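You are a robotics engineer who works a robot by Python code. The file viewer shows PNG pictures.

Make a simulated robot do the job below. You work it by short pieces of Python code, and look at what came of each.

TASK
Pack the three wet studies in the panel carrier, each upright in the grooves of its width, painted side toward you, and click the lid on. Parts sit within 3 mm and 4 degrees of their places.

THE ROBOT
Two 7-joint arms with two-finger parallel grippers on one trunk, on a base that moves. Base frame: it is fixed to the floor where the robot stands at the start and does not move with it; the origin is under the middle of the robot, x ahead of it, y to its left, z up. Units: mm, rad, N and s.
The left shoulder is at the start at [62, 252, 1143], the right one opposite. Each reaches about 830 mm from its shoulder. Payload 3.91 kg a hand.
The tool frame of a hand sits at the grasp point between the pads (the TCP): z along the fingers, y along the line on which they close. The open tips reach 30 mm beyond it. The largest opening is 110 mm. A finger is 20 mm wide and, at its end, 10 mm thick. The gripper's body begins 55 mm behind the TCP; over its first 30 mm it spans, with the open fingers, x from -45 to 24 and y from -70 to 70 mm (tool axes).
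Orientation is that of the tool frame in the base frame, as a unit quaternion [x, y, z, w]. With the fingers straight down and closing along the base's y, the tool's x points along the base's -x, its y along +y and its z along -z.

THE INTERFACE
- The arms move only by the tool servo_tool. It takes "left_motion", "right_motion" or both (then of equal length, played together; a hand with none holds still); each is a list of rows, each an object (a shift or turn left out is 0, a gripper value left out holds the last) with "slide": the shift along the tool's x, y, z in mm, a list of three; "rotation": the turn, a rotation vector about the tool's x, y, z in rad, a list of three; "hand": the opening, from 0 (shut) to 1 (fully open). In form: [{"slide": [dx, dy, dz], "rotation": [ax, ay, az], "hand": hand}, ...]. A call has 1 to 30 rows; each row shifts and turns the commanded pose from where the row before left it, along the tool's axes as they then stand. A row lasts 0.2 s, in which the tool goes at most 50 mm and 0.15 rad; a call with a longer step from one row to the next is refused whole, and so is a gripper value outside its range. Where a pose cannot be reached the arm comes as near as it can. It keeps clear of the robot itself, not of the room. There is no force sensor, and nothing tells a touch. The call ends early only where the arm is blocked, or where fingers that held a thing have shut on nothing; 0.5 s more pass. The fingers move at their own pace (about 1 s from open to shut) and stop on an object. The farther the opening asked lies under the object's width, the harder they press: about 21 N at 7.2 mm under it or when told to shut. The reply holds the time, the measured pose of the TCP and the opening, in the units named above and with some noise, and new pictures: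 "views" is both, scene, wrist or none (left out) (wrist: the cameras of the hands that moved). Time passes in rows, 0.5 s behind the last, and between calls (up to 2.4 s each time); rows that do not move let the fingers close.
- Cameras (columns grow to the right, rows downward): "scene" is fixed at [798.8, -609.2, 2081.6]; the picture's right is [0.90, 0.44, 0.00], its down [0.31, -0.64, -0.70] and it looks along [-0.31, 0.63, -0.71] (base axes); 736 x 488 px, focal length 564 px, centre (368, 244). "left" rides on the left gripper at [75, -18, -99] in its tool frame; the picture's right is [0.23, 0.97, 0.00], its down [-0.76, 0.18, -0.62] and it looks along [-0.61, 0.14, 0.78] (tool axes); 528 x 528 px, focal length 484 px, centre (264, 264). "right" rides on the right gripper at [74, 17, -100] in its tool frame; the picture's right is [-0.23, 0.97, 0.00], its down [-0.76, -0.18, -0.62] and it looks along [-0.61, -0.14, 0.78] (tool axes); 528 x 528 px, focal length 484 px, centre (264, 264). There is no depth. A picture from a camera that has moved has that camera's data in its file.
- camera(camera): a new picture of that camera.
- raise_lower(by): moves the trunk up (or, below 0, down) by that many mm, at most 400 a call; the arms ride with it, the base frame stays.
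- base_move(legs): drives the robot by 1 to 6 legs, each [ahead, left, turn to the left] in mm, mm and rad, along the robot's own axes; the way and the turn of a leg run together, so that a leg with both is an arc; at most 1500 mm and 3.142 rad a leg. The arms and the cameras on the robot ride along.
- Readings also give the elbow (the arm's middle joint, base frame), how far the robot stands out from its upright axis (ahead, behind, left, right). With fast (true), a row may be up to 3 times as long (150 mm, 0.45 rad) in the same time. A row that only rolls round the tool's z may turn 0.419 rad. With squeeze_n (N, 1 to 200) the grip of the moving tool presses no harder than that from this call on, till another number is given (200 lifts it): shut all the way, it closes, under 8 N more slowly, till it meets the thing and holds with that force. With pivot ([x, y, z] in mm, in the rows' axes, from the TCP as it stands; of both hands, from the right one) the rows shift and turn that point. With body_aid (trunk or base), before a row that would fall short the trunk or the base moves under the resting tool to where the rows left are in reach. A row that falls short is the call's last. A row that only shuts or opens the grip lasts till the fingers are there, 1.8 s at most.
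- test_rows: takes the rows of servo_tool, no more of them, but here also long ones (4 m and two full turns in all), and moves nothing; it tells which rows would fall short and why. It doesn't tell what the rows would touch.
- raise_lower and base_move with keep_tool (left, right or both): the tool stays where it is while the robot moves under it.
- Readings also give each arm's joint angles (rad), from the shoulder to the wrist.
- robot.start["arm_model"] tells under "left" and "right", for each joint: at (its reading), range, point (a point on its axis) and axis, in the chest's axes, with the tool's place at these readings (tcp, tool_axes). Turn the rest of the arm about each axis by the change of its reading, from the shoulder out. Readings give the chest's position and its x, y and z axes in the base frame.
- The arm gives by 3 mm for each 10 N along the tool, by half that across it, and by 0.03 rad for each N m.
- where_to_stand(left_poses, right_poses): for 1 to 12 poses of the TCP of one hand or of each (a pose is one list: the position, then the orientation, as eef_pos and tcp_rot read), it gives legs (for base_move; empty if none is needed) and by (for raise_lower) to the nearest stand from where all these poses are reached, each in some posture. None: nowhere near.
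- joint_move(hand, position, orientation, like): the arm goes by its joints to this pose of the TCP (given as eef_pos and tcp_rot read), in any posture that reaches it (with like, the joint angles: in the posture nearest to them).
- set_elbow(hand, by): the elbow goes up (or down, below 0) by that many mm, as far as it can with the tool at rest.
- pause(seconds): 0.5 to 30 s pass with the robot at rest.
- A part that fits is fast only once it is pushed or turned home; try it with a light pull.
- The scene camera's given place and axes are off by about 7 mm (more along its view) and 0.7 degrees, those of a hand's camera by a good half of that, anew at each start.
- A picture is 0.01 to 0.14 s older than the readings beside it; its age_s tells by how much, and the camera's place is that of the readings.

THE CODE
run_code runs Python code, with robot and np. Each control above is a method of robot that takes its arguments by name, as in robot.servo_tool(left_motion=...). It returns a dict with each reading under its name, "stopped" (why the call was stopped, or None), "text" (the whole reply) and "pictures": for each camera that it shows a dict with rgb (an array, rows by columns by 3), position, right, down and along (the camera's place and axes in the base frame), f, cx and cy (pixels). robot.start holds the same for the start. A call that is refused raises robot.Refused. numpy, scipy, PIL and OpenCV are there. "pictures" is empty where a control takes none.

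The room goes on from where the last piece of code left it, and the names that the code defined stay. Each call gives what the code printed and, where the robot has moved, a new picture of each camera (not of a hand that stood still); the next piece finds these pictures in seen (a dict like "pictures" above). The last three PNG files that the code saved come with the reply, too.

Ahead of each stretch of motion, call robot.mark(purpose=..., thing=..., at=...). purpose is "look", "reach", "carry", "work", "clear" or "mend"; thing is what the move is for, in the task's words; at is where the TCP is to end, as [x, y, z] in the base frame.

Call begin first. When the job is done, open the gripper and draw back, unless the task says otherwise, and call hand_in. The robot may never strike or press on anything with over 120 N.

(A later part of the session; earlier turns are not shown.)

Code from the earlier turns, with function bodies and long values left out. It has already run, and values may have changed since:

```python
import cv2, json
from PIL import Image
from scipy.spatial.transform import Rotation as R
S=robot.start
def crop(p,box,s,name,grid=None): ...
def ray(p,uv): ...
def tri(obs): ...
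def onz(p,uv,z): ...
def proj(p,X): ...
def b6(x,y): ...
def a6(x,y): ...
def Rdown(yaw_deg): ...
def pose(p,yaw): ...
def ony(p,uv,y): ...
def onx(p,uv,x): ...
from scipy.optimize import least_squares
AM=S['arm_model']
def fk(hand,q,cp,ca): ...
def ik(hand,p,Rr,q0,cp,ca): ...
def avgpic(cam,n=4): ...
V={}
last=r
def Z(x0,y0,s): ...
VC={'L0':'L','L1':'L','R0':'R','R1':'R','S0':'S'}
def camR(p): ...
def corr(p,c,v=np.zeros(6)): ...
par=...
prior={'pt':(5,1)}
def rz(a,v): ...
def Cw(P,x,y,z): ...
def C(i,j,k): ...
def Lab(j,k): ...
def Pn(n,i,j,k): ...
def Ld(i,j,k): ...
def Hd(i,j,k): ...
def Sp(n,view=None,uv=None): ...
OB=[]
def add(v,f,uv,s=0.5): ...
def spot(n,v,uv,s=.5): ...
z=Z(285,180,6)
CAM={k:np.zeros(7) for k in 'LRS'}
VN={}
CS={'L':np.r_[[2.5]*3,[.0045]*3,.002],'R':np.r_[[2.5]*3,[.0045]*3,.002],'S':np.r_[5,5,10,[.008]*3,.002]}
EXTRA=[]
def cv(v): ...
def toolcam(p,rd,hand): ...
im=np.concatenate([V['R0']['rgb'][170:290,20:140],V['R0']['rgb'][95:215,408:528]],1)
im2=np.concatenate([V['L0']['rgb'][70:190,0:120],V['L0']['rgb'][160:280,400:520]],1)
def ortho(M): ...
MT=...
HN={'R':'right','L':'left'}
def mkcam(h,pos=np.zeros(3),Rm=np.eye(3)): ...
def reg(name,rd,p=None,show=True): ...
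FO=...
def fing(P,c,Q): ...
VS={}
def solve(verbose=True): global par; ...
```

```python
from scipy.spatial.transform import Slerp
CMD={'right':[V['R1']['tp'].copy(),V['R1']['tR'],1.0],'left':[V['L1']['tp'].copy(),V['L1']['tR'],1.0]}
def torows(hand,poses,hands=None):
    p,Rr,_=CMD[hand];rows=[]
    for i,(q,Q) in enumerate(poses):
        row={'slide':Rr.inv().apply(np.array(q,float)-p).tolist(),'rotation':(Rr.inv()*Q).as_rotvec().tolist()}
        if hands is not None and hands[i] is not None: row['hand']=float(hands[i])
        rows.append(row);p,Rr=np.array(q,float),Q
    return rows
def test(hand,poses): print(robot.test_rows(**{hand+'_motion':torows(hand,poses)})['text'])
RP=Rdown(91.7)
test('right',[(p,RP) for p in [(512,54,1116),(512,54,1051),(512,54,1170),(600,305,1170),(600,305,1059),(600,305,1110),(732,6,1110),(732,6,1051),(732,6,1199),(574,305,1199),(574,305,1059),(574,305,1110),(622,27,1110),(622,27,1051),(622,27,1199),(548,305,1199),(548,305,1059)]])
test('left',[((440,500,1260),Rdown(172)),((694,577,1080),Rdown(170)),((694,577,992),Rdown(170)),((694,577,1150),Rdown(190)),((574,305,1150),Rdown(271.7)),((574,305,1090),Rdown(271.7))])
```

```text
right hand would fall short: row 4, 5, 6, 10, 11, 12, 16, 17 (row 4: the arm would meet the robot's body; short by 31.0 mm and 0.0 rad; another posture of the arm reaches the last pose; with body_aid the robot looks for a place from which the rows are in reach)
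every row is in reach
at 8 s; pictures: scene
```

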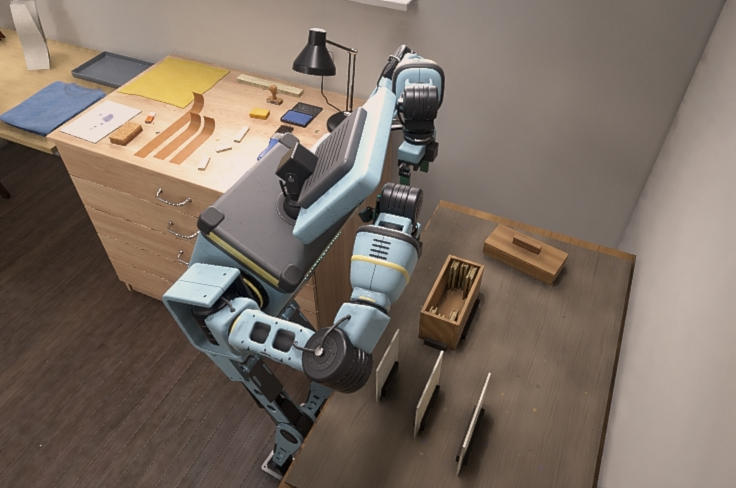

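```python
rp=[(p,RP) for p in [(512,54,1116),(512,54,1051),(512,54,1170),(600,305,1170),(600,305,1059),(574,305,1199),(548,305,1199),(548,305,1059)]]
lp=[((694,577,1080),Rdown(170))]*len(rp)
print(robot.test_rows(right_motion=torows('right',rp),left_motion=torows('left',lp))['text'])
for x,zz in ((600,1170),(600,1059),(574,1199),(548,1199),(548,1059)):
    test('right',[(p,RP) for p in [(512,54,1116),(x,54,zz),(x,305,zz)]])
print('left')
LP=Rdown(271.7)
lp=[(p,LP) for p in [(500,350,1200),(512,54,1116),(512,54,1051),(512,54,1199),(600,305,1199),(600,305,1059),(600,305,1110),(732,6,1110),(732,6,1051),(732,6,1090),(574,305,1199),(574,305,1059),(574,305,1110),(622,27,1110),(622,27,1051),(622,27,1199),(548,305,1199),(548,305,1059)]]
rp=[((480,-250,1200),Rdown(150))]*len(lp)
print(robot.test_rows(right_motion=torows('right',rp),left_motion=torows('left',lp))['text'])
```

```text
right hand would fall short: row 4, 5, 6, 7, 8 (row 4: the arm would meet the robot's body; short by 31.0 mm and 0.0 rad; another posture of the arm reaches the last pose; with body_aid the robot looks for a place from which the rows are in reach)
right hand would fall short: row 3 (row 3: the arm would meet the robot's body; short by 34.0 mm and 0.0 rad; no clear posture reaches the last pose from here; it does with the base 71.0 mm ahead and 71.0 to the left; it does with the tool turned by [0.262, 0.0, 0.0] rad about the base axes; with body_aid the robot looks for a place from which the rows are in reach)
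every row is in reach
right hand would fall short: row 3 (row 3: the arm would meet the robot's body; short by 27.0 mm and 0.0 rad; the last pose is in reach with the trunk moved by 100.0 mm; with body_aid the robot looks for a place from which the rows are in reach)
right hand would fall short: row 3 (row 3: the arm would meet the robot's body; short by 15.0 mm and 0.0 rad; the last pose is in reach with the trunk moved by 100.0 mm; with body_aid the robot looks for a place from which the rows are in reach)
every row is in reach
left
left hand would fall short: row 2, 3, 4, 5, 6, 8, 9, 10, 11, 14, 15, 16, 17 (row 2: joint 2 at its end (1 is at the shoulder); short by 235.0 mm and 0.0 rad; another posture of the arm reaches the last pose; with body_aid the robot looks for a place from which the rows are in reach)
right hand would fall short: row 1, 2, 3, 4, 5, 6, 7, 8, 9, 10, 11, 12, 13, 14, 15, 16, 17, 18 (row 1: joint 1, 6 at its end (1 is at the shoulder); short by 35.0 mm and 0.052 rad; another posture of the arm reaches the last pose; with body_aid the robot looks for a place from which the rows are in reach)
at 8 s; pictures: scene
```

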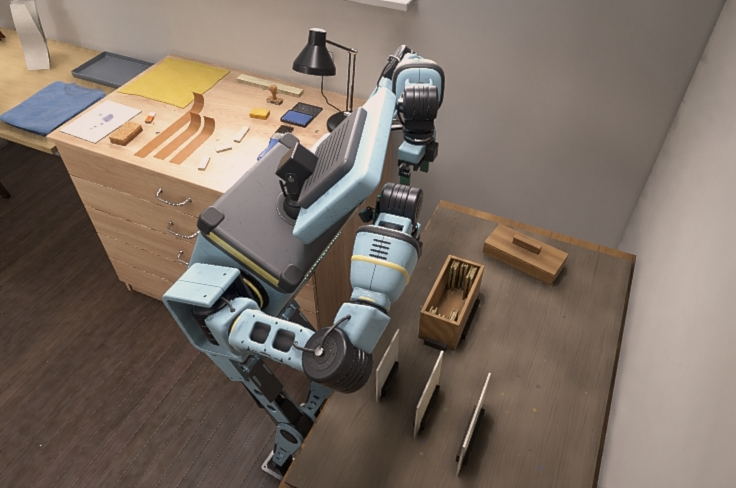

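```python
s_=cv('S0')
print('drawers',onz(s_,(324,368),0),onz(s_,(130,291),0),onz(s_,(388,265),0))
yD=onz(s_,(324,368),0)[1]
print('top edge',ony(s_,(220,191),yD-25),ony(s_,(48,136),yD-40))
print('table edge',onz(s_,(441,200),912),onz(s_,(280,484),912),onz(cv('L0'),(150,68),912))
print('foot',onz(s_,(294,442),20),onz(s_,(284,462),20))
for y in (-120,-150,-180): print('rknee',ony(s_,(301,442),164+y)-[128,164,0],'hip',ony(s_,(207,356),164+y)-[128,164,0],ony(s_,(230,380),164+y)-[128,164,0])
from scipy.optimize import minimize
cp0=np.array(S['chest position']);ca0=np.array(S['chest axes'])
def chest(b):
    Rz=R.from_rotvec([0,0,b[2]]);return Rz.apply(cp0)+[b[0],b[1],0],Rz.apply(ca0)
def best(hand,p,Rr,b,q0,obj):
    cp,ca=chest(b);lo,hi=np.array(AM[hand]['range']).T
    def c(q):
        a,B,_=fk(hand,q,cp,ca);return np.r_[(a-p)/300,R.from_matrix(B@Rr.as_matrix().T).as_rotvec()]
    rr=minimize(obj,q0,constraints={'type':'eq','fun':c},bounds=list(zip(lo+.03,hi-.03)),method='SLSQP');return rr.x,np.abs(c(rr.x)).max()*300
qr=np.array([2.3,-.2,-1.35,1.0,-1.35,1.85,-.3]);ql=np.array([-.8,2.2,1.5,1.3,-1.4,1.7,-2.8]);ql2=np.array([-.8,2.4,1.5,1.8,-1.4,1.7,-.3])
for p in ((600,305-34,1170),(574,305-27,1199),(548,290,1199),(600,305,1059),(600,305,1170)):
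    print(p,best('right',np.array(p),RP,(128,164,0),qr,lambda q:-q[1]))
for b in ((105,200,.15),(100,200,.2),(95,190,.25),(95,215,.25),(110,230,.1),(105,230,.15)):
    print(b)
    for p in ((600,305,1170),(574,305,1199),(732,6,1110)): print('  R',p,best('right',np.array(p),RP,b,qr,lambda q:-q[1]))
    for p in ((694,577,992),(694,577,1080)): print('  L',p,best('left',np.array(p),Rdown(170),b,ql,lambda q:-q[6]))
    print('  L',best('left',np.array((574,305,1095)),LP,b,ql2,lambda q:q[1]))
```

```text
drawers [ 24.542 503.263   0.   ] [-1028.801   470.111     0.   ] [  20.009 1166.       0.   ]
top edge [-292.417  478.263  882.757] [-1070.15    463.263   880.135]
table edge [392.447 718.893 912.   ] [ 415.151 -259.581  912.   ] [387.438 126.31  912.   ]
foot [ 89.359 156.651  20.   ] [96.687 73.611 20.   ]
rknee [  95.688 -120.     354.59 ] hip [-200.794 -120.     646.807] [-136.147 -120.     558.778]
rknee [ 122.286 -150.     435.301] hip [-160.298 -150.     713.821] [ -98.682 -150.     629.918]
rknee [ 148.885 -180.     516.012] hip [-119.803 -180.     780.834] [ -61.216 -180.     701.058]
(600, 271, 1170) (array([ 2.514, -0.162, -1.571,  1.037, -1.113,  1.741, -0.362]), np.float64(3.30483818724837e-07))
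(574, 278, 1199) (array([ 2.597, -0.173, -1.571,  1.051, -1.029,  1.755, -0.325]), np.float64(1.534029292557905e-07))
(548, 290, 1199) (array([ 2.629, -0.182, -1.571,  1.115, -0.987,  1.724, -0.257]), np.float64(7.379930385731741e-07))
(600, 305, 1059) (array([ 2.279, -0.221, -1.571,  1.101, -1.326,  1.632, -0.271]), np.float64(5.59423710910778e-06))
(600, 305, 1170) (array([ 2.514, -0.292, -1.571,  0.857, -1.122,  1.763, -0.408]), np.float64(2.831232347944024e-05))
(105, 200, 0.15)
  R (600, 305, 1170) (array([ 2.482,  0.039, -1.571,  1.166, -1.155,  1.761, -0.284]), np.float64(2.6137701780910827e-07))
  R (574, 305, 1199) (array([ 2.56 ,  0.043, -1.571,  1.204, -1.076,  1.775, -0.238]), np.float64(1.211753376417133e-06))
  R (732, 6, 1110) (array([ 2.315,  0.666, -1.571,  1.263, -1.406,  1.808, -0.834]), np.float64(1.8563941608817913e-05))
  L (694, 577, 992) (array([-1.052,  2.536,  1.571,  1.106, -1.531,  1.629, -2.93 ]), np.float64(10.614023125979282))
  L (694, 577, 1080) (array([-0.923,  2.536,  1.571,  1.093, -1.41 ,  1.732, -2.919]), np.float64(20.326690721831934))
  L (array([-0.824,  2.536,  1.571,  1.756, -1.315,  1.678, -0.277]), np.float64(114.63634316891944))
(100, 200, 0.2)
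  R (600, 305, 1170) (array([ 2.477,  0.109, -1.571,  1.218, -1.163,  1.766, -0.252]), np.float64(1.399500944692826e-06))
  R (574, 305, 1199) (array([ 2.553,  0.11 , -1.571,  1.252, -1.085,  1.781, -0.206]), np.float64(4.227124427049376e-06))
  R (732, 6, 1110) (array([ 2.321,  0.742, -1.571,  1.304, -1.411,  1.818, -0.818]), np.float64(6.574688450200483e-05))
  L (694, 577, 992) (array([-1.07 ,  2.536,  1.571,  1.211, -1.472,  1.571, -2.866]), np.float64(36.38284120480341))
  L (694, 577, 1080) (array([-0.932,  2.536,  1.571,  1.1  , -1.381,  1.707, -2.894]), np.float64(39.077828201460534))
  L (array([-0.832,  2.536,  1.571,  1.746, -1.326,  1.68 , -0.283]), np.float64(140.45686360572597))
(95, 190, 0.25)
  R (600, 305, 1170) (array([ 2.471,  0.147, -1.571,  1.23 , -1.173,  1.773, -0.227]), np.float64(2.072087406214687e-06))
  R (574, 305, 1199) (array([ 2.546,  0.145, -1.571,  1.263, -1.097,  1.79 , -0.18 ]), np.float64(5.528349379752211e-06))
  R (732, 6, 1110) (array([ 2.326,  0.797, -1.571,  1.339, -1.414,  1.825, -0.788]), np.float64(1.0958254506476806e-05))
  L (694, 577, 992) (array([-1.047,  2.536,  1.571,  1.2  , -1.442,  1.578, -2.873]), np.float64(59.255812605659))
  L (694, 577, 1080) (array([-0.936,  2.536,  1.571,  1.088, -1.37 ,  1.697, -2.898]), np.float64(62.79070489838955))
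  L (array([-0.837,  2.536,  1.571,  1.736, -1.333,  1.682, -0.297]), np.float64(155.5080722515978))
(95, 215, 0.25)
  R (600, 305, 1170) (array([ 2.477,  0.226, -1.571,  1.321, -1.166,  1.771, -0.215]), np.float64(7.136464380016652e-06))
  R (574, 305, 1199) (array([ 2.552,  0.223, -1.571,  1.352, -1.089,  1.787, -0.169]), np.float64(1.4782406249362592e-05))
  R (732, 6, 1110) (array([ 2.329,  0.847, -1.571,  1.347, -1.423,  1.834, -0.831]), np.float64(4.875120566794067e-06))
  L (694, 577, 992) (array([-1.04 ,  2.536,  1.571,  1.259, -1.434,  1.568, -2.812]), np.float64(63.38583901498623))
  L (694, 577, 1080) (array([-0.927,  2.536,  1.571,  1.137, -1.367,  1.686, -2.844]), np.float64(63.82189569725756))
  L (array([-0.837,  2.536,  1.571,  1.746, -1.335,  1.681, -0.273]), np.float64(178.91067799205572))
(110, 230, 0.1)
  R (600, 305, 1170) (array([ 2.491,  0.068, -1.571,  1.23 , -1.14 ,  1.75 , -0.299]), np.float64(7.157231592568711e-07))
  R (574, 305, 1199) (array([ 2.57 ,  0.074, -1.571,  1.268, -1.06 ,  1.762, -0.256]), np.float64(3.112608135094119e-06))
  R (732, 6, 1110) (array([ 2.313,  0.649, -1.571,  1.23 , -1.411,  1.808, -0.9  ]), np.float64(1.097229608149064e-05))
  L (694, 577, 992) (array([-1.079,  2.486,  1.631,  1.242, -1.571,  1.658, -2.829]), np.float64(1.8789521391227026e-05))
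  L (694, 577, 1080) (array([-0.982,  2.533,  1.747,  1.159, -1.571,  1.844, -2.857]), np.float64(2.9060055794616346e-05))
  L (array([-0.82 ,  2.536,  1.571,  1.775, -1.31 ,  1.675, -0.234]), np.float64(118.01304664740968))
(105, 230, 0.15)
  R (600, 305, 1170) (array([ 2.486,  0.135, -1.571,  1.278, -1.149,  1.756, -0.268]), np.float64(3.1357198344816116e-06))
  R (574, 305, 1199) (array([ 2.564,  0.138, -1.571,  1.313, -1.069,  1.769, -0.225]), np.float64(8.657553268388345e-06))
  R (732, 6, 1110) (array([ 2.318,  0.725, -1.571,  1.273, -1.416,  1.817, -0.883]), np.float64(4.725342364508834e-05))
  L (694, 577, 992) (array([-1.061,  2.536,  1.571,  1.233, -1.504,  1.612, -2.821]), np.float64(19.189021649404822))
  L (694, 577, 1080) (array([-0.9  ,  2.536,  1.571,  1.133, -1.421,  1.72 , -2.841]), np.float64(24.489963625546242))
  L (array([-0.827,  2.536,  1.571,  1.763, -1.321,  1.677, -0.247]), np.float64(144.26904154953013))
at 8 s; pictures: none, as the robot has not moved
```

```python
def Cl(X,P=None):
    P=P or par;return rz(-P['cyaw'],np.array(X)-[P['cx'],P['cy'],P['zt']])
zr=Z(335,30,6);zl=Z(170,90,7);z0=Z(170,190,4);zl2=Z(0,35,6)
for nm,o in (('g1 +y far rail top end',[('L1',zl(361,600)),('L0',z0(749,507))]),('g2 +y far rail',[('L1',zl(453,793)),('L0',z0(772,579))]),('g1 +y block',[('L1',zl(441,556)),('L0',z0(786,487))]),
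    ('g1 -y far rail',[('R1',zr(647,522)),('L0',z0(227,426))]),('g2 -y far rail',[('R1',zr(514,761)),('L0',z0(156,485))]),('g1 -y near rail',[('R1',zr(643,417)),('L0',z0(235,391))]),('g1 -y block',[('R1',zr(558,470)),('L0',z0(200,396))])):
    X,e=tri([(cv(v),uv) for v,uv in o]);print(nm,Cl(X),e)
for zz in (96,100):
  print(zz)
  for uv in ((376,516),(361,600),(468,718),(453,793),(196,836),(187,909),(441,556),(517,750),(257,870)): print(uv,Cl(onz(cv('L1'),zl(*uv),par['zt']+zz)))
for zz in (1120,1140,1150,1160): test('right',[(p,RP) for p in [(512,54,1116),(598,54,zz),(598,305.6,zz)]])
```

```text
g1 +y far rail top end [-17.577  68.345  95.07 ] [0.0, 0.0]
g2 +y far rail [ 6.487 83.2   95.097] [0.3, 0.3]
g1 +y block [-23.69   76.709  92.097] [0.1, 0.1]
g1 -y far rail [-16.635 -68.279  94.033] [0.0, 0.0]
g2 -y far rail [  7.591 -83.096  93.791] [0.2, 0.2]
g1 -y near rail [-27.526 -68.037  92.849] [0.0, 0.0]
g1 -y block [-23.836 -76.432  92.425] [0.2, 0.2]
96
(376, 516) [-29.112  68.339  96.   ]
(361, 600) [-18.057  68.316  96.   ]
(468, 718) [-5.103 83.32  96.   ]
(453, 793) [ 5.6   83.348 96.   ]
(196, 836) [18.337 53.45  96.   ]
(187, 909) [29.252 53.684 96.   ]
(441, 556) [-25.656  76.52   96.   ]
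(517, 750) [-1.987 89.879 96.   ]
(257, 870) [21.673 61.47  96.   ]
100
(376, 516) [-31.177  68.293 100.   ]
(361, 600) [-20.246  68.271 100.   ]
(468, 718) [ -7.437  83.106 100.   ]
(453, 793) [  3.146  83.133 100.   ]
(196, 836) [ 15.739  53.572 100.   ]
(187, 909) [ 26.532  53.803 100.   ]
(441, 556) [-27.759  76.382 100.   ]
(517, 750) [ -4.356  89.591 100.   ]
(257, 870) [ 19.038  61.501 100.   ]
right hand would fall short: row 3 (row 3: the arm would meet the robot's body; short by 20.0 mm and 0.0 rad; the last pose is in reach with the trunk moved by 50.0 mm; with body_aid the robot looks for a place from which the rows are in reach)
right hand would fall short: row 3 (row 3: the arm would meet the robot's body; short by 26.0 mm and 0.0 rad; no clear posture reaches the last pose from here; it does with the base 71.0 mm ahead and 71.0 to the left; it does with the tool turned by [0.175, 0.192, 0.0] rad about the base axes; with body_aid the robot looks for a place from which the rows are in reach)
right hand would fall short: row 3 (row 3: the arm would meet the robot's body; short by 28.0 mm and 0.0 rad; no clear posture reaches the last pose from here; it does with the base 71.0 mm ahead and 71.0 to the left; it does with the tool turned by [0.262, 0.0, 0.0] rad about the base axes; with body_aid the robot looks for a place from which the rows are in reach)
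right hand would fall short: row 3 (row 3: the arm would meet the robot's body; short by 30.0 mm and 0.0 rad; no clear posture reaches the last pose from here; it does with the base 71.0 mm ahead and 71.0 to the left; it does with the tool turned by [0.262, 0.0, 0.0] rad about the base axes; with body_aid the robot looks for a place from which the rows are in reach)
at 8 s; pictures: scene
```

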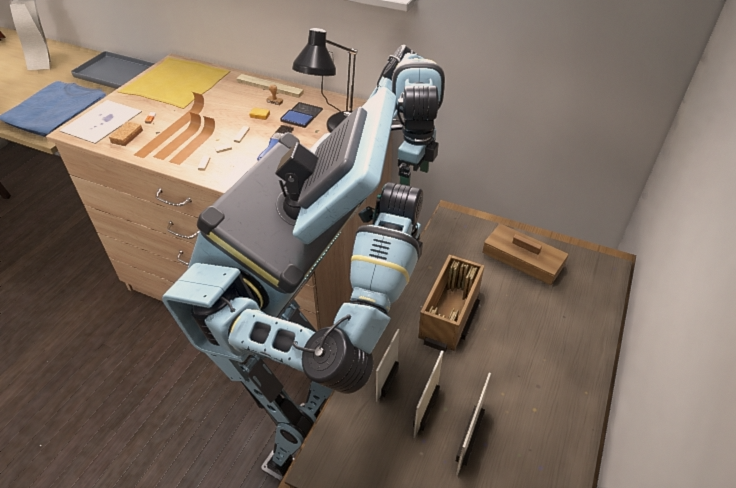

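```python
b0=np.array([128.3,164,0.001])
def emu(b,poses):
    Rz=R.from_rotvec([0,0,b0[2]-b[2]]);return [(Rz.apply(np.array(p,float)-[b[0],b[1],0])+[b0[0],b0[1],0],Rz*Q) for p,Q in poses]
rp=[(p,RP) for p in [(512,54,1116),(512,54,1051),(512,54,1170),(598,306,1170),(598,306,1059),(598,306,1110),(732,6,1110),(732,6,1051),(732,6,1180),(574,305,1190),(574,305,1059),(574,305,1110),(622,27,1110),(622,27,1051),(622,27,1190),(550,305,1190),(550,305,1059)]]
lp=[((694,577,1080),Rdown(170)),((694,577,992),Rdown(170)),((680,550,1120),Rdown(190)),((574,305,1150),LP),((574,305,1085),LP)]
for b in ((122,205,0),(122,215,0),(122,230,0),(120,240,-.04),(115,164,.1),(115,150,.14),(120,200,.04)):
    print(b);test('right',emu(b,rp));test('left',emu(b,lp))
```

```text
(122, 205, 0)
every row is in reach
left hand would fall short: row 4, 5 (row 4: joint 2 at its end (1 is at the shoulder); short by 50.0 mm and 0.262 rad; another posture of the arm reaches the last pose; with body_aid the robot looks for a place from which the rows are in reach)
(122, 215, 0)
every row is in reach
left hand would fall short: row 4, 5 (row 4: joint 2 at its end (1 is at the shoulder); short by 63.0 mm and 0.332 rad; another posture of the arm reaches the last pose; with body_aid the robot looks for a place from which the rows are in reach)
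(122, 230, 0)
every row is in reach
left hand would fall short: row 4, 5 (row 4: joint 2 at its end (1 is at the shoulder); short by 83.0 mm and 0.419 rad; another posture of the arm reaches the last pose; with body_aid the robot looks for a place from which the rows are in reach)
(120, 240, -0.04)
every row is in reach
left hand would fall short: row 4, 5 (row 4: joint 2 at its end (1 is at the shoulder); short by 69.0 mm and 0.349 rad; another posture of the arm reaches the last pose; with body_aid the robot looks for a place from which the rows are in reach)
(115, 164, 0.1)
every row is in reach
left hand would fall short: row 4, 5 (row 4: joint 2 at its end (1 is at the shoulder); short by 85.0 mm and 0.454 rad; another posture of the arm reaches the last pose; with body_aid the robot looks for a place from which the rows are in reach)
(115, 150, 0.14)
every row is in reach
left hand would fall short: row 1, 2, 4, 5 (row 1: joint 7 at its end (1 is at the shoulder); short by 18.0 mm and 0.017 rad; another posture of the arm reaches the last pose; with body_aid the robot looks for a place from which the rows are in reach)
(120, 200, 0.04)
every row is in reach
left hand would fall short: row 4, 5 (row 4: joint 2 at its end (1 is at the shoulder); short by 76.0 mm and 0.384 rad; another posture of the arm reaches the last pose; with body_aid the robot looks for a place from which the rows are in reach)
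at 8 s; pictures: scene
```

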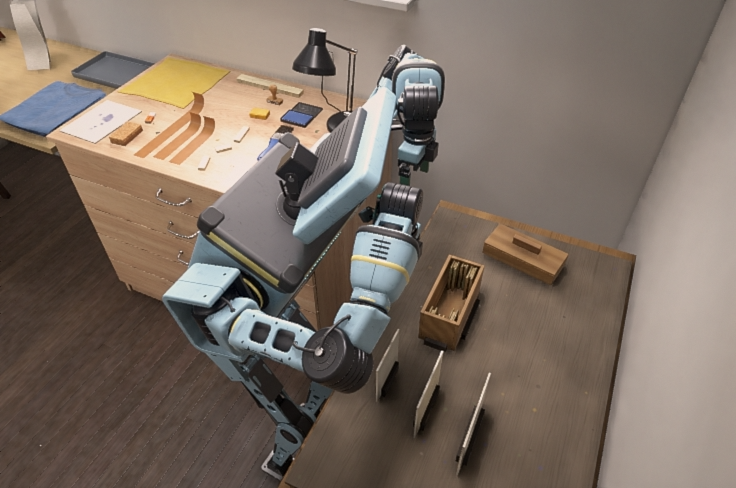

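```python
for b in ((85,140,.22),(85,140,.28),(85,115,.28),(65,140,.28)):
    print(b);test('right',emu(b,rp))
for b in ((85,140,0),(85,140,-.1),(85,140,-.2),(85,140,-.3)):
    print(b);test('left',emu(b,lp))
b=(85,140,.28);Rz=R.from_rotvec([0,0,b[2]]);pl=Rz.apply(V['L0']['tp']+[0,2,0])+[b[0],b[1],0];c=mkcam('L',pl,(Rz*V['L0']['tR']).as_matrix())
print(pl,proj(corr(c,CAM['L']),[Cw(par,x,y,zz) for x,y,zz in ((24,60,95),(24,60,120),(0,90,95),(-24,75,95))]))
print('elbow',Rz.apply(S['left_elbow'])+[b[0],b[1],0],'lamp base',onz(s_,(345,122),882),'head',onx(s_,(315,70),-100),onx(s_,(315,70),0))
```

```text
(85, 140, 0.22)
every row is in reach
(85, 140, 0.28)
every row is in reach
(85, 115, 0.28)
every row is in reach
(65, 140, 0.28)
every row is in reach
(85, 140, 0)
left hand would fall short: row 1, 2 (row 1: joint 7 at its end (1 is at the shoulder); short by 28.0 mm and 0.017 rad; another posture of the arm reaches the last pose; with body_aid the robot looks for a place from which the rows are in reach)
(85, 140, -0.1)
left hand would fall short: row 1, 2 (row 1: joint 7 at its end (1 is at the shoulder); short by 12.0 mm and 0.0 rad; another posture of the arm reaches the last pose; with body_aid the robot looks for a place from which the rows are in reach)
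(85, 140, -0.2)
left hand would fall short: row 1 (row 1: joint 7 at its end (1 is at the shoulder); short by 8.0 mm and 0.0 rad; another posture of the arm reaches the last pose; with body_aid the robot looks for a place from which the rows are in reach)
(85, 140, -0.3)
every row is in reach
[ 311.41   428.671 1266.061] [[ 56.788 262.95 ]
 [ 47.464 280.161]
 [ 95.058 257.051]
 [ 85.988 232.236]]
elbow [ 104.493  639.958 1375.7  ] lamp base [-111.367 1021.698  882.   ] head [-100.     819.486 1196.175] [   0.     660.643 1294.957]
at 8 s; pictures: scene
```

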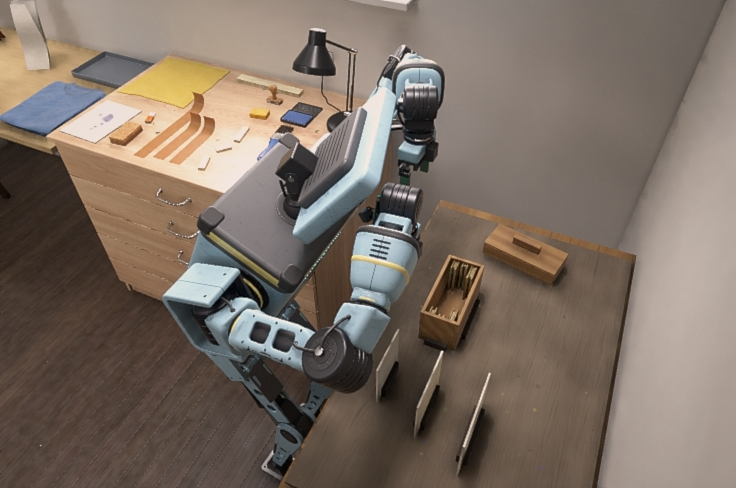

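```python
t=robot.test_rows(right_motion=torows('right',emu((80,125,.21),rp)))['text'];print(t)
if t.startswith('every'):
    robot.mark(purpose='mend',thing='stand for the panel carrier',at=[449,190,1204])
    r=robot.base_move(legs=[[-43,-24,0.23]]);print(r['text'])
    reg('R2',r);reg('L2',r)
    CMD={'right':[V['R2']['tp'].copy(),V['R2']['tR'],1.0],'left':[V['L2']['tp'].copy(),V['L2']['tR'],1.0]}
    test('right',rp)
```

```text
right hand would fall short: row 4 (row 4: the arm would meet the robot's body; short by 7.0 mm and 0.0 rad; another posture of the arm reaches the last pose; with body_aid the robot looks for a place from which the rows are in reach)
at 8 s; pictures: scene
```

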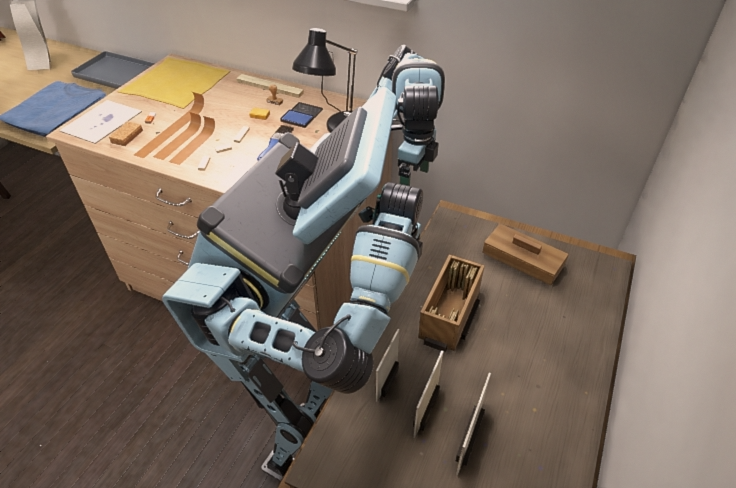

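```python
t=robot.test_rows(right_motion=torows('right',emu((78,135,.25),rp)))['text'];print(t)
if t.startswith('every'):
    robot.mark(purpose='mend',thing='stand for the panel carrier',at=[447,214,1204])
    r=robot.base_move(legs=[[-42,-13,0.27]]);print(r['text'])
    reg('R2',r);reg('L2',r)
    CMD={'right':[V['R2']['tp'].copy(),V['R2']['tR'],1.0],'left':[V['L2']['tp'].copy(),V['L2']['tR'],1.0]}
    test('right',rp)
```

```text
every row is in reach
t: 9.9
left_eef_pos: [317.7, 428.2, 1266.4]
left_tcp_rot: [-0.133, 0.991, 0.0, 0.001]
left_width: 109.9
left_joint angles: [0.112, 2.327, 1.203, 2.012, -0.611, 1.763, -2.005]
left_elbow: [114.9, 646.9, 1370.5]
right_eef_pos: [447.0, 210.0, 1203.4]
right_tcp_rot: [-0.132, 0.991, 0.001, 0.001]
right_width: 110.3
right_joint angles: [2.332, 0.244, -1.114, 1.778, -1.134, 1.998, -1.44]
right_elbow: [526.1, -52.2, 1256.6]
trunk travel left (down, up): [-406.0, 108.0]
robot x, y, heading: [88.6, 145.0, 0.264]
stands out: [446.0, 289.0, 548.0, 372.0]
chest position: [128.7, 157.9, 1152.0]
chest axes: [[0.8664, 0.2349, -0.4406], [-0.2617, 0.9652, 0.0001], [0.4253, 0.1153, 0.8977]]
R2 tcp [ 447.412  210.532 1203.936] pic-read [0.823 1.064 1.072] [-1.828  2.104  0.877] fk-mean [-2.01   1.433 -0.041] [-0.032  1.022 -1.918]
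L2 tcp [ 317.981  428.891 1265.992] pic-read [ 0.563  1.382 -0.816] [-1.893  2.826 -2.674] fk-mean [-0.509  1.023  0.955] [ 1.219 -1.93   1.464]
every row is in reach
at 10 s; pictures: scene, right, left
```

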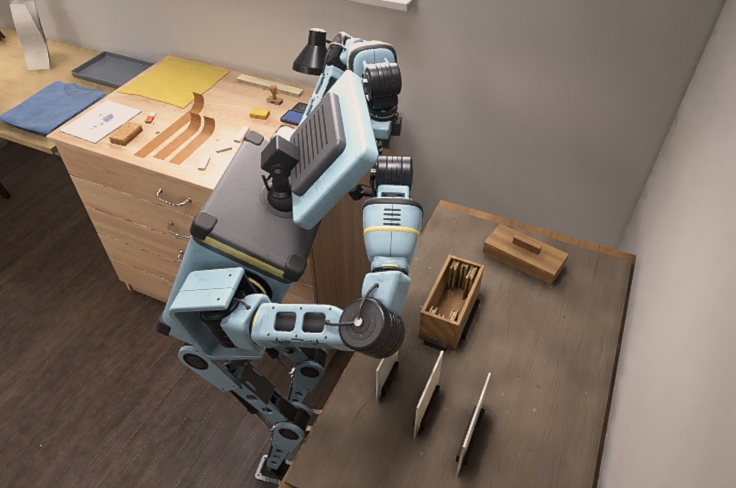

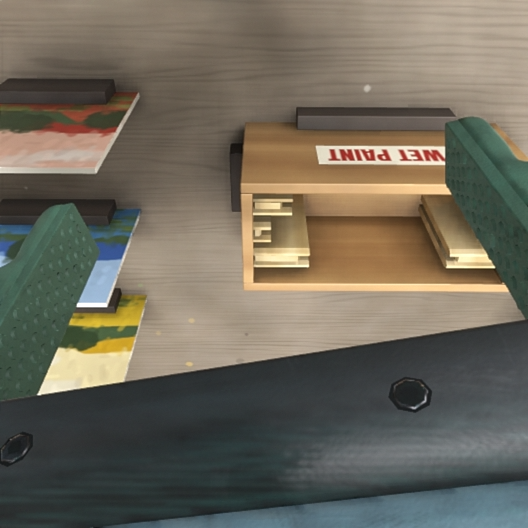

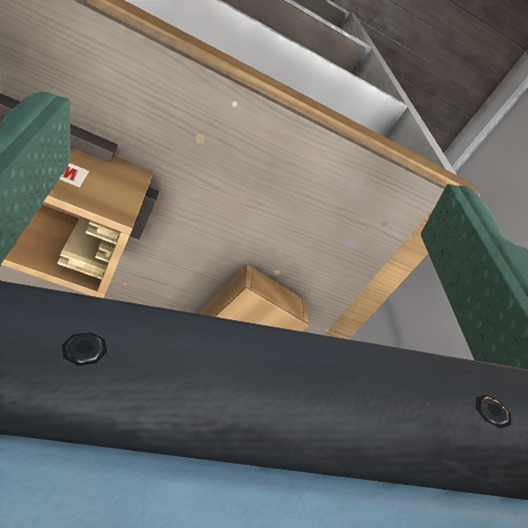

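```python
from scipy.ndimage import map_coordinates, gaussian_filter
import itertools
BOX={'C':lambda i,j,k:C(i,j,k),'lid':lambda i,j,k:Ld(i,j,k),'hd':lambda i,j,k:Hd(i,j,k)}
for n in (1,2,3): BOX[f'p{n}']=(lambda n:(lambda i,j,k:Pn(n,i,j,k)))(n)
def boxedges(b):
    cs=list(itertools.product((-1,1),(-1,1),(0,1)))
    return [(a,c) for a,c in itertools.combinations(cs,2) if sum(x!=y for x,y in zip(a,c))==1]
def occluded(o,X,boxes):
    occ=np.zeros(len(X),bool)
    for b in boxes:
        f=BOX[b];c0=f(-1,-1,0)(par);A=np.stack([f(1,-1,0)(par)-c0,f(-1,1,0)(par)-c0,f(-1,-1,1)(par)-c0],1);Ai=np.linalg.inv(A);eps=0.05/np.linalg.norm(A,axis=0)
        oo=Ai@(o-c0);d=(X-o)@Ai.T
        with np.errstate(divide='ignore',invalid='ignore'):
            t1=(eps-oo)/d;t2=(1-eps-oo)/d
        tn=np.minimum(t1,t2).max(1);tf=np.maximum(t1,t2).min(1);occ|=(tn<tf)&(tn<1)&(tf>0)
    return occ
def gmask(v):
    im=np.asarray(V[v]['rgb']).astype(np.uint8);m=np.zeros(im.shape[:2],np.uint8);h=v[0]
    if h=='S': return m
    cv2.fillPoly(m,[np.array([(0,400),(528,318),(528,528),(0,528)] if h=='R' else [(0,280),(528,368),(528,528),(0,528)])],1)
    c=corr(mkcam(h),CAM[h]);w=V[v]['rd'][HN[h]+'_width']/2
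    for s in (-1,1):
        for pts in ([(x,s*(w+y),z) for x in (-10.5,10.5) for y,z in ((0,30),(10,30),(12,-30),(0,-30))],[(x,s*(w+y),z) for x in (-12,12) for y,z in ((0,5),(12,5),(25,-10),(30,-55),(0,-55))]):
            cv2.fillConvexPoly(m,cv2.convexHull(proj(c,pts).astype(np.int32)),1)
    return cv2.dilate(m,np.ones((11,11),np.uint8))
def samp(im,uv): return np.stack([map_coordinates(im[...,c],[uv[...,1]-.5,uv[...,0]-.5],order=1,mode='nearest') for c in range(3)],-1)
EO={}
def findedges(v,boxes,occ=None,shift=5,win=2.0,skip=None):
    c=cv(v);im=gaussian_filter(np.asarray(V[v]['rgb'],float),(.6,.6,0));m=gmask(v);H,W=m.shape;out=[]
    for b in boxes:
        E=[]
        for a,d in boxedges(b):
            if skip and skip(b,a,d): continue
            fa,fd=BOX[b](*a),BOX[b](*d);A,D=fa(par),fd(par)
            t=np.linspace(.04,.96,80);X=A+(D-A)*t[:,None];uv=proj(c,X)
            ok=((X-c['position'])@c['along']>30)&(uv>6).all(1)&(uv[:,0]<W-6)&(uv[:,1]<H-6)&~occluded(c['position'],X,occ or boxes)
            ok[ok]&=m[uv[ok,1].astype(int),uv[ok,0].astype(int)]==0
            if ok.sum()<8: continue
            uv=uv[ok];Ln=np.linalg.norm(uv[-1]-uv[0])
            if Ln<22: continue
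            dd=(uv[-1]-uv[0])/Ln;E.append((b,a,d,fa,fd,uv,dd,np.array([-dd[1],dd[0]]),Ln))
        if not E: continue
        ss=np.arange(-14,14.01,.25);G=[]
        for e in E:
            uv,nn=e[5],e[7];pts=uv[:,None,:]+ss[None,:,None]*nn;G.append(np.linalg.norm(samp(im,pts+.5*nn)-samp(im,pts-.5*nn),axis=-1))
        sh=np.array(list(itertools.product(np.arange(-shift,shift+.01,.5),repeat=2)))
        scv=sum(np.interp(sh@e[7],ss,np.sqrt(g).mean(0))*np.sqrt(e[8]) for e,g in zip(E,G));scv=scv*(1-.002*(sh**2).sum(1));s0=sh[scv.argmax()]
        for e,g in zip(E,G):
            uv,dd,nn=e[5],e[6],e[7];sel=np.abs(ss-s0@nn)<=win;gs=gaussian_filter(g,(0,2))[:,sel];k=gs.argmax(1);o=ss[sel][k];good=(k>0)&(k<sel.sum()-1)&(gs.max(1)>7)
            if good.sum()<max(6,.5*len(o)): continue
            s=(uv-uv[0])@dd;w=good.copy()
            for it in range(4):
                pf=np.polyfit(s[w],o[w],1);res=o-np.polyval(pf,s);w=good&(np.abs(res)<max(.35,2*np.median(np.abs(res[good]))))
            if res[w].std()>.4: continue
            sa,sb=np.percentile(s[w],[15,85]);out.append((e[0],e[1],e[2],e[3],e[4],np.array([uv[0]+dd*x+nn*np.polyval(pf,x) for x in (sa,sb)])))
    EO[v]=[e for e in EO.get(v,[]) if e[0] not in boxes]+out;return len(out)
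def eres(q,A,D,pts):
    n=np.cross(A-q['position'],D-q['position']);l=np.array([n@q['right'],n@q['down'],n@q['along']]);l/=np.hypot(l[0],l[1])
    return (pts[:,0]-q['cx'])*l[0]+(pts[:,1]-q['cy'])*l[1]+q['f']*l[2]
def edgeres(P,c,Q):
    cache={}
    def g(b,a,f):
        if (b,a) not in cache: cache[b,a]=f(P)
        return cache[b,a]
    out=[np.zeros(0)]
    for v,es in EO.items():
        if not es: continue
        q=Q[v];A=np.array([g(e[0],e[1],e[3]) for e in es])-q['position'];D=np.array([g(e[0],e[2],e[4]) for e in es])-q['position'];n=np.cross(A,D)
        l=n@np.stack([q['right'],q['down'],q['along']],1);l/=np.hypot(l[:,0],l[:,1])[:,None];pts=np.array([e[5] for e in es])
        out.append((((pts[:,:,0]-q['cx'])*l[:,:1]+(pts[:,:,1]-q['cy'])*l[:,1:2]+q['f']*l[:,2:])/.5).ravel())
    return np.concatenate(out)
EXTRA[:]=[fing,edgeres]
def overlay(v,boxes,name,box=None,s=2,lines=[]):
    c=cv(v);im=np.asarray(V[v]['rgb']).astype(np.uint8);box=box or (0,0,im.shape[1],im.shape[0]);x0,y0,x1,y1=box
    im=cv2.resize(np.ascontiguousarray(im[y0:y1,x0:x1]),None,fx=s,fy=s,interpolation=cv2.INTER_CUBIC)
    T=lambda uv:tuple(np.round((np.array(uv)-[x0,y0])*s-.5).astype(int).tolist())
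    for b in boxes:
        for a,d in boxedges(b):
            A,D=BOX[b](*a)(par),BOX[b](*d)(par);X=A+(D-A)*np.linspace(0,1,max(3,int(np.linalg.norm(D-A)/2)))[:,None];X=X[~occluded(c['position'],X,boxes)&((X-c['position'])@c['along']>30)]
            for uv in proj(c,X): cv2.circle(im,T(uv),1,(255,0,255),-1)
    for e in EO.get(v,[]):
        for uv in e[5]: cv2.circle(im,T(uv),3,(0,255,0),1)
    for A,D,col in lines: cv2.line(im,T(proj(c,A)),T(proj(c,D)),col,1,cv2.LINE_AA)
    Image.fromarray(im).save(name)
ALL=['C','lid','hd','p1','p2','p3']
prior.update(p1w=(120,1),p2w=(150,1),p3w=(180,1),pt=(4,.5))
for v in ('L0','R0','L1','R1','L2','R2'): print(v,findedges(v,ALL,shift=4 if v[1]=='2' else 1))
import time;t=time.time();solve();print(time.time()-t)
overlay('R2',ALL,'a.png');overlay('L2',ALL,'b.png')
```

```text
L0 12
R0 6
L1 13
R1 15
L2 9
R2 11
zt=910.57±1.7 cx=576.38±1.0 cy=306.11±0.6 cyaw=1.63±0.1 cW=95.62±0.3 cL=209.28±0.6 cH=103.80±0.5 ph=129.66±0.6 pt=4.16±0.1 p1x=513.37±0.9 p1y=54.09±0.6 p1a=1.61±0.1 p1w=119.96±0.4 p2x=624.00±1.1 p2y=26.99±0.7 p2a=1.52±0.2 p2w=149.65±0.5 p3x=734.52±1.4 p3y=5.42±0.9 p3a=1.44±0.2 p3w=179.37±0.6 lx=697.98±1.5 ly=580.14±1.4 la=-100.13±0.2 lW=95.53±0.6 lL=209.98±1.0 lH=45.39±0.6 hW=14.20±0.4 hL=78.84±0.6 hH=24.61±0.5 labw=100.18±0.4 labz0=45.83±0.6 labz1=76.57±0.6 fw=9.53±0.1 fo=55.33±0.3 fz=29.93±0.5
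L [0.548 5.872 4.671] [-0.124  0.057 -0.281] 0.0025
R [2.6   0.199 3.606] [ 0.134 -0.079 -0.023] -0.0012
S [-0.827 -8.381  8.769] [ 0.077 -0.125  0.481] -0.0004
  L0 [ 0.197 -0.863  0.204] [-1.185 -0.118  1.168]
  L1 [ 1.554  1.769 -0.206] [ 0.461  0.319 -0.501]
  R0 [-0.584 -0.565 -0.143] [ 0.793 -0.96  -0.243]
  R1 [0.492 1.174 0.043] [-0.309  0.72   0.806]
  S0 [-0.087  0.128  0.08 ] [ 0.047 -0.076  0.262]
  R2 [-1.075 -0.187 -0.412] [ 0.426  0.024 -0.392]
  L2 [-0.208 -1.031  0.302] [ 0.275 -0.31  -1.081]
rms 0.6728091895553827 cost 83.99863531769329
85 L1 [298.667 320.333] [ 0.371 -1.26 ]
91 L1 [356.167 321.667] [ 0.083 -1.26 ]
1.7935681343078613
at 10 s; pictures: a.png, b.png
```

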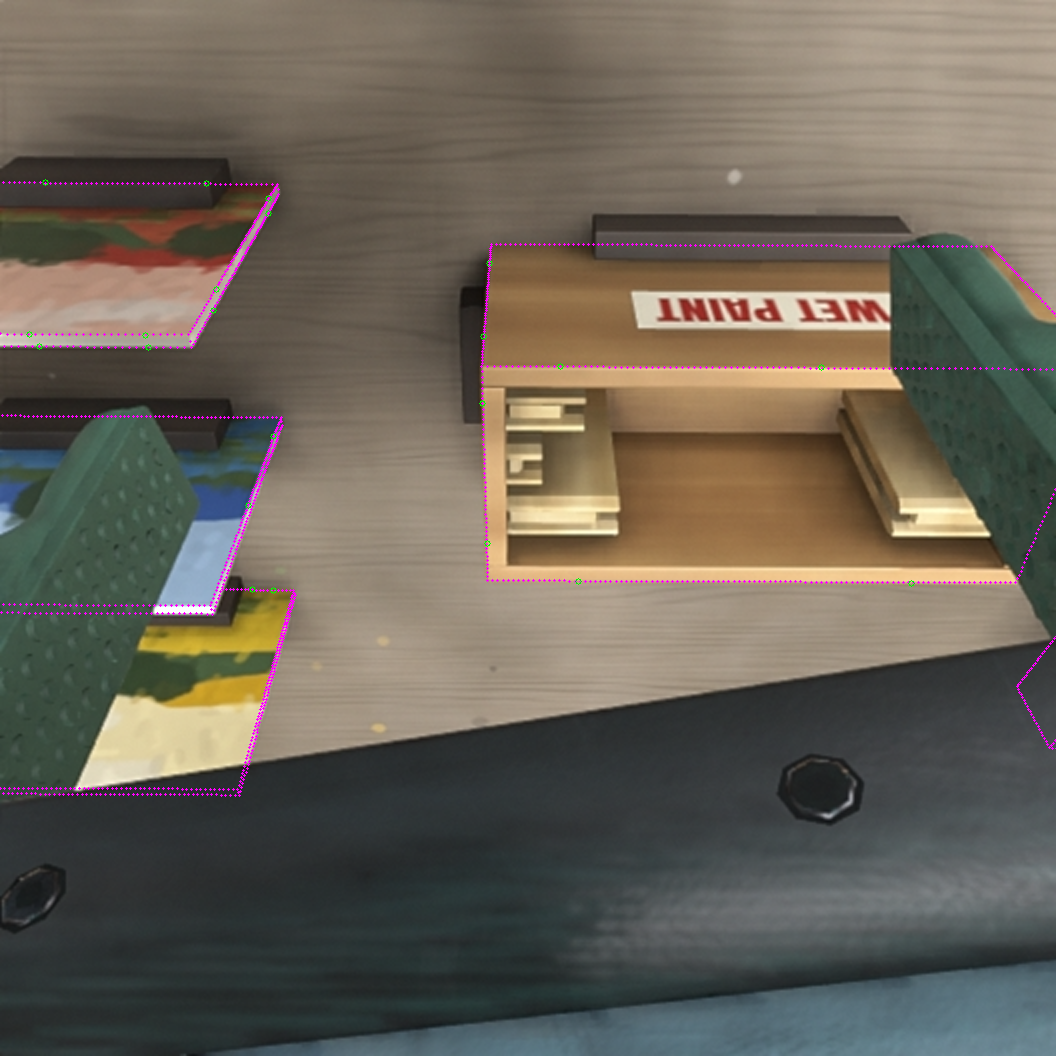

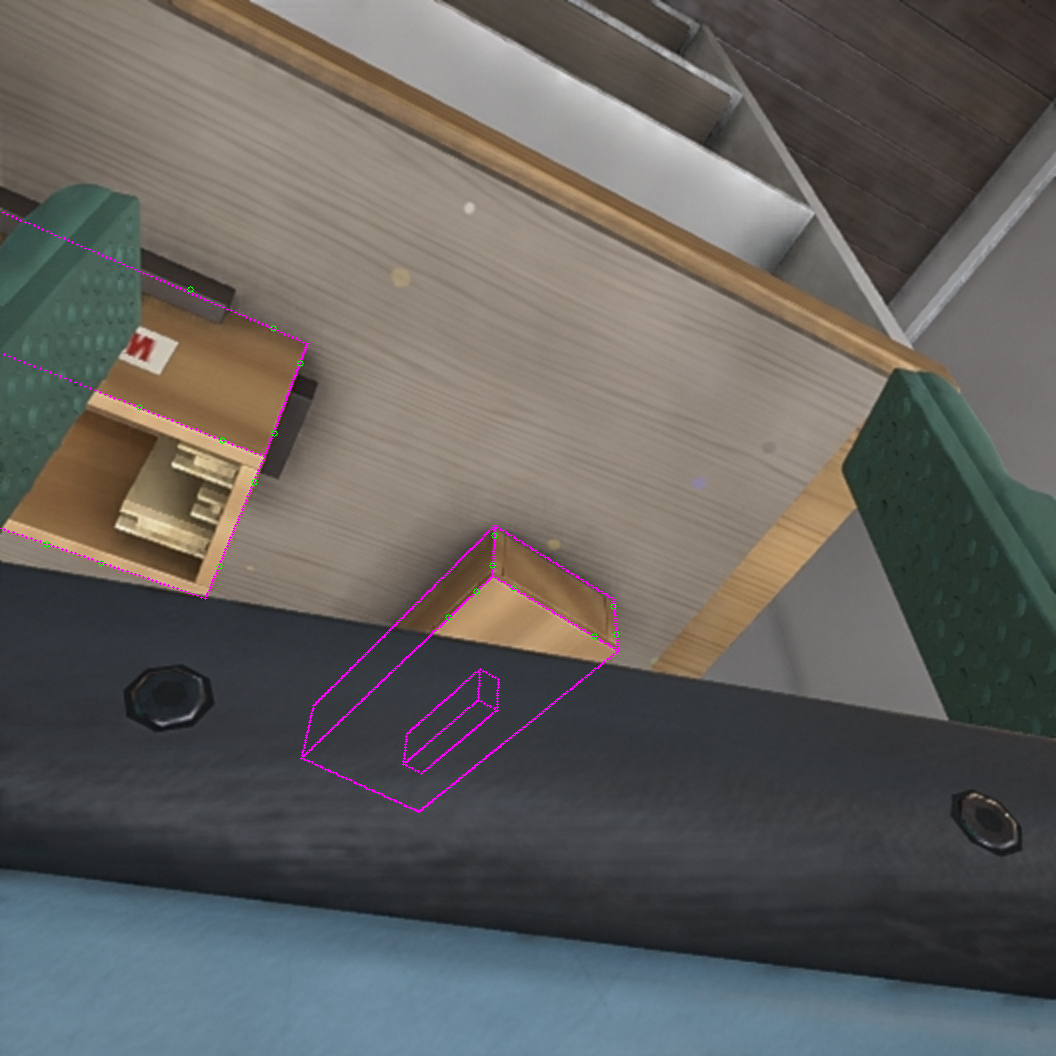

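```python
def plan(hand,wps,Rt=None,grip=None,v=40,w=.14,blend=30,nmin=3,rspan=(0,1),gspan=(0,1)):
    p0,R0_,g0=CMD[hand];Rt=Rt if Rt is not None else R0_
    W=[p0]+[np.array(x,float) for x in wps];pts=[W[0]]
    for a,b,c in zip(W,W[1:],W[2:]):
        la,lc=np.linalg.norm(a-b),np.linalg.norm(c-b);A=b+(a-b)/la*min(blend,la*.5);Cc=b+(c-b)/lc*min(blend,lc*.5)
        pts+=[(1-t)**2*A+2*t*(1-t)*b+t*t*Cc for t in np.linspace(0,1,12)]
    pts=np.array(pts+[W[-1]]);s=np.r_[0,np.cumsum(np.linalg.norm(np.diff(pts,axis=0),axis=1)+1e-9)]
    rv=(R0_.inv()*Rt).as_rotvec();n=nmin
    while True:
        k=np.arange(n);sp=np.minimum(np.minimum(k+.7,n-k-.5)/2.5,1);u=np.cumsum(sp)/sp.sum();ur=np.clip((u-rspan[0])/(rspan[1]-rspan[0]),0,1)
        if np.diff(np.r_[0,u]).max()*s[-1]<=v and np.diff(np.r_[0,ur]).max()*np.linalg.norm(rv)<=w: break
        n+=1
    poses=[(np.array([np.interp(x*s[-1],s,pts[:,i]) for i in range(3)]),R0_*R.from_rotvec(rv*y)) for x,y in zip(u,ur)]
    hs=None if grip is None else list(g0+(grip-g0)*np.clip((u-gspan[0])/(gspan[1]-gspan[0]),0,1))
    return poses,hs
def run(hand,poses,hs=None,**kw):
    r=robot.servo_tool(**{hand+'_motion':torows(hand,poses,hs)},**kw)
    CMD[hand]=[poses[-1][0].copy(),poses[-1][1],CMD[hand][2] if hs is None else hs[-1]]
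    pm=np.array(r[hand+'_eef_pos']);Rm=R.from_quat(r[hand+'_tcp_rot'])
    print('rows',len(poses),'t',r['t'],'pos',pm,'err',pm-CMD[hand][0],'rot err mrad',(Rm*CMD[hand][1].inv()).as_rotvec()*1000,'width',r[hand+'_width'],'q',r[hand+'_joint angles'],'stopped',r['stopped'])
    if r['stopped']: print(r['text']);CMD[hand][0]=pm;CMD[hand][1]=Rm
    return r
def go(hand,wps,Rt=None,grip=None,kw={},**k):
    poses,hs=plan(hand,wps,Rt,grip,**k);return run(hand,poses,hs,**kw)
def setgrip(hand,g,**kw): return run(hand,[(CMD[hand][0],CMD[hand][1])],[g],**kw)
tg=[par['p1x'],par['p1y'],1100]
poses,hs=plan('right',[[tg[0],tg[1],1135],tg],Rdown(91.6),30/110,blend=60)
test('right',poses)
robot.mark(purpose='reach',thing='narrow wet study',at=[tg[0],tg[1],1050])
r=run('right',poses,hs);reg('R3',r)
print(findedges('R3',ALL,shift=8));solve();overlay('R3',ALL,'a.png')
```

```text
every row is in reach
rows 16 t 13.6 pos [ 512.4   54.3 1100.6] err [-0.974  0.208  0.6  ] rot err mrad [-2.828 -0.039 -2.467] width 30.9 q [2.532, 0.855, -1.669, 2.14, -1.138, 1.637, -0.051] stopped None
R3 tcp [ 513.366   54.347 1100.637] pic-read [1.932 0.093 0.075] [ 1.609 -1.049  4.367] fk-mean [-1.504  1.731 -1.162] [-1.347  2.176 -0.186]
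5
zt=909.68±1.3 cx=576.47±0.8 cy=306.28±0.6 cyaw=1.63±0.1 cW=95.65±0.3 cL=209.47±0.5 cH=104.04±0.5 ph=130.02±0.5 pt=4.14±0.1 p1x=513.44±0.6 p1y=54.07±0.6 p1a=1.62±0.1 p1w=119.99±0.3 p2x=623.99±0.8 p2y=27.04±0.7 p2a=1.50±0.2 p2w=149.66±0.5 p3x=734.65±1.0 p3y=5.46±0.9 p3a=1.43±0.2 p3w=179.40±0.6 lx=698.17±1.3 ly=580.60±1.2 la=-100.14±0.2 lW=95.62±0.6 lL=210.14±0.9 lH=45.45±0.6 hW=14.22±0.4 hL=78.88±0.6 hH=24.63±0.5 labw=100.26±0.4 labz0=45.96±0.5 labz1=76.76±0.5 fw=9.52±0.1 fo=55.29±0.3 fz=29.93±0.5
L [0.484 5.952 4.766] [-0.084  0.08  -0.276] 0.0027
R [2.532 0.312 3.669] [ 0.183 -0.058 -0.017] -0.0009
S [-1.028 -8.592  8.541] [ 0.056 -0.117  0.476] -0.0005
  L0 [ 0.184 -0.879  0.211] [-1.013 -0.145  1.111]
  L1 [ 1.564  1.886 -0.336] [ 0.421  0.35  -0.488]
  R0 [-0.592 -0.652 -0.208] [ 0.999 -1.047 -0.38 ]
  R1 [ 0.562  1.144 -0.253] [-0.259  0.713  0.704]
  S0 [-0.092  0.127  0.083] [ 0.034 -0.071  0.26 ]
  R2 [-1.101 -0.17  -0.542] [ 0.448  0.061 -0.481]
  L2 [-0.258 -0.924  0.292] [ 0.263 -0.183 -1.063]
  R3 [-0.022 -0.044  0.513] [-0.231  0.035  0.396]
rms 0.6714957345796357 cost 86.55743212986432
91 L1 [356.167 321.667] [ 0.086 -1.254]
at 14 s; pictures: scene, right, a.png
```

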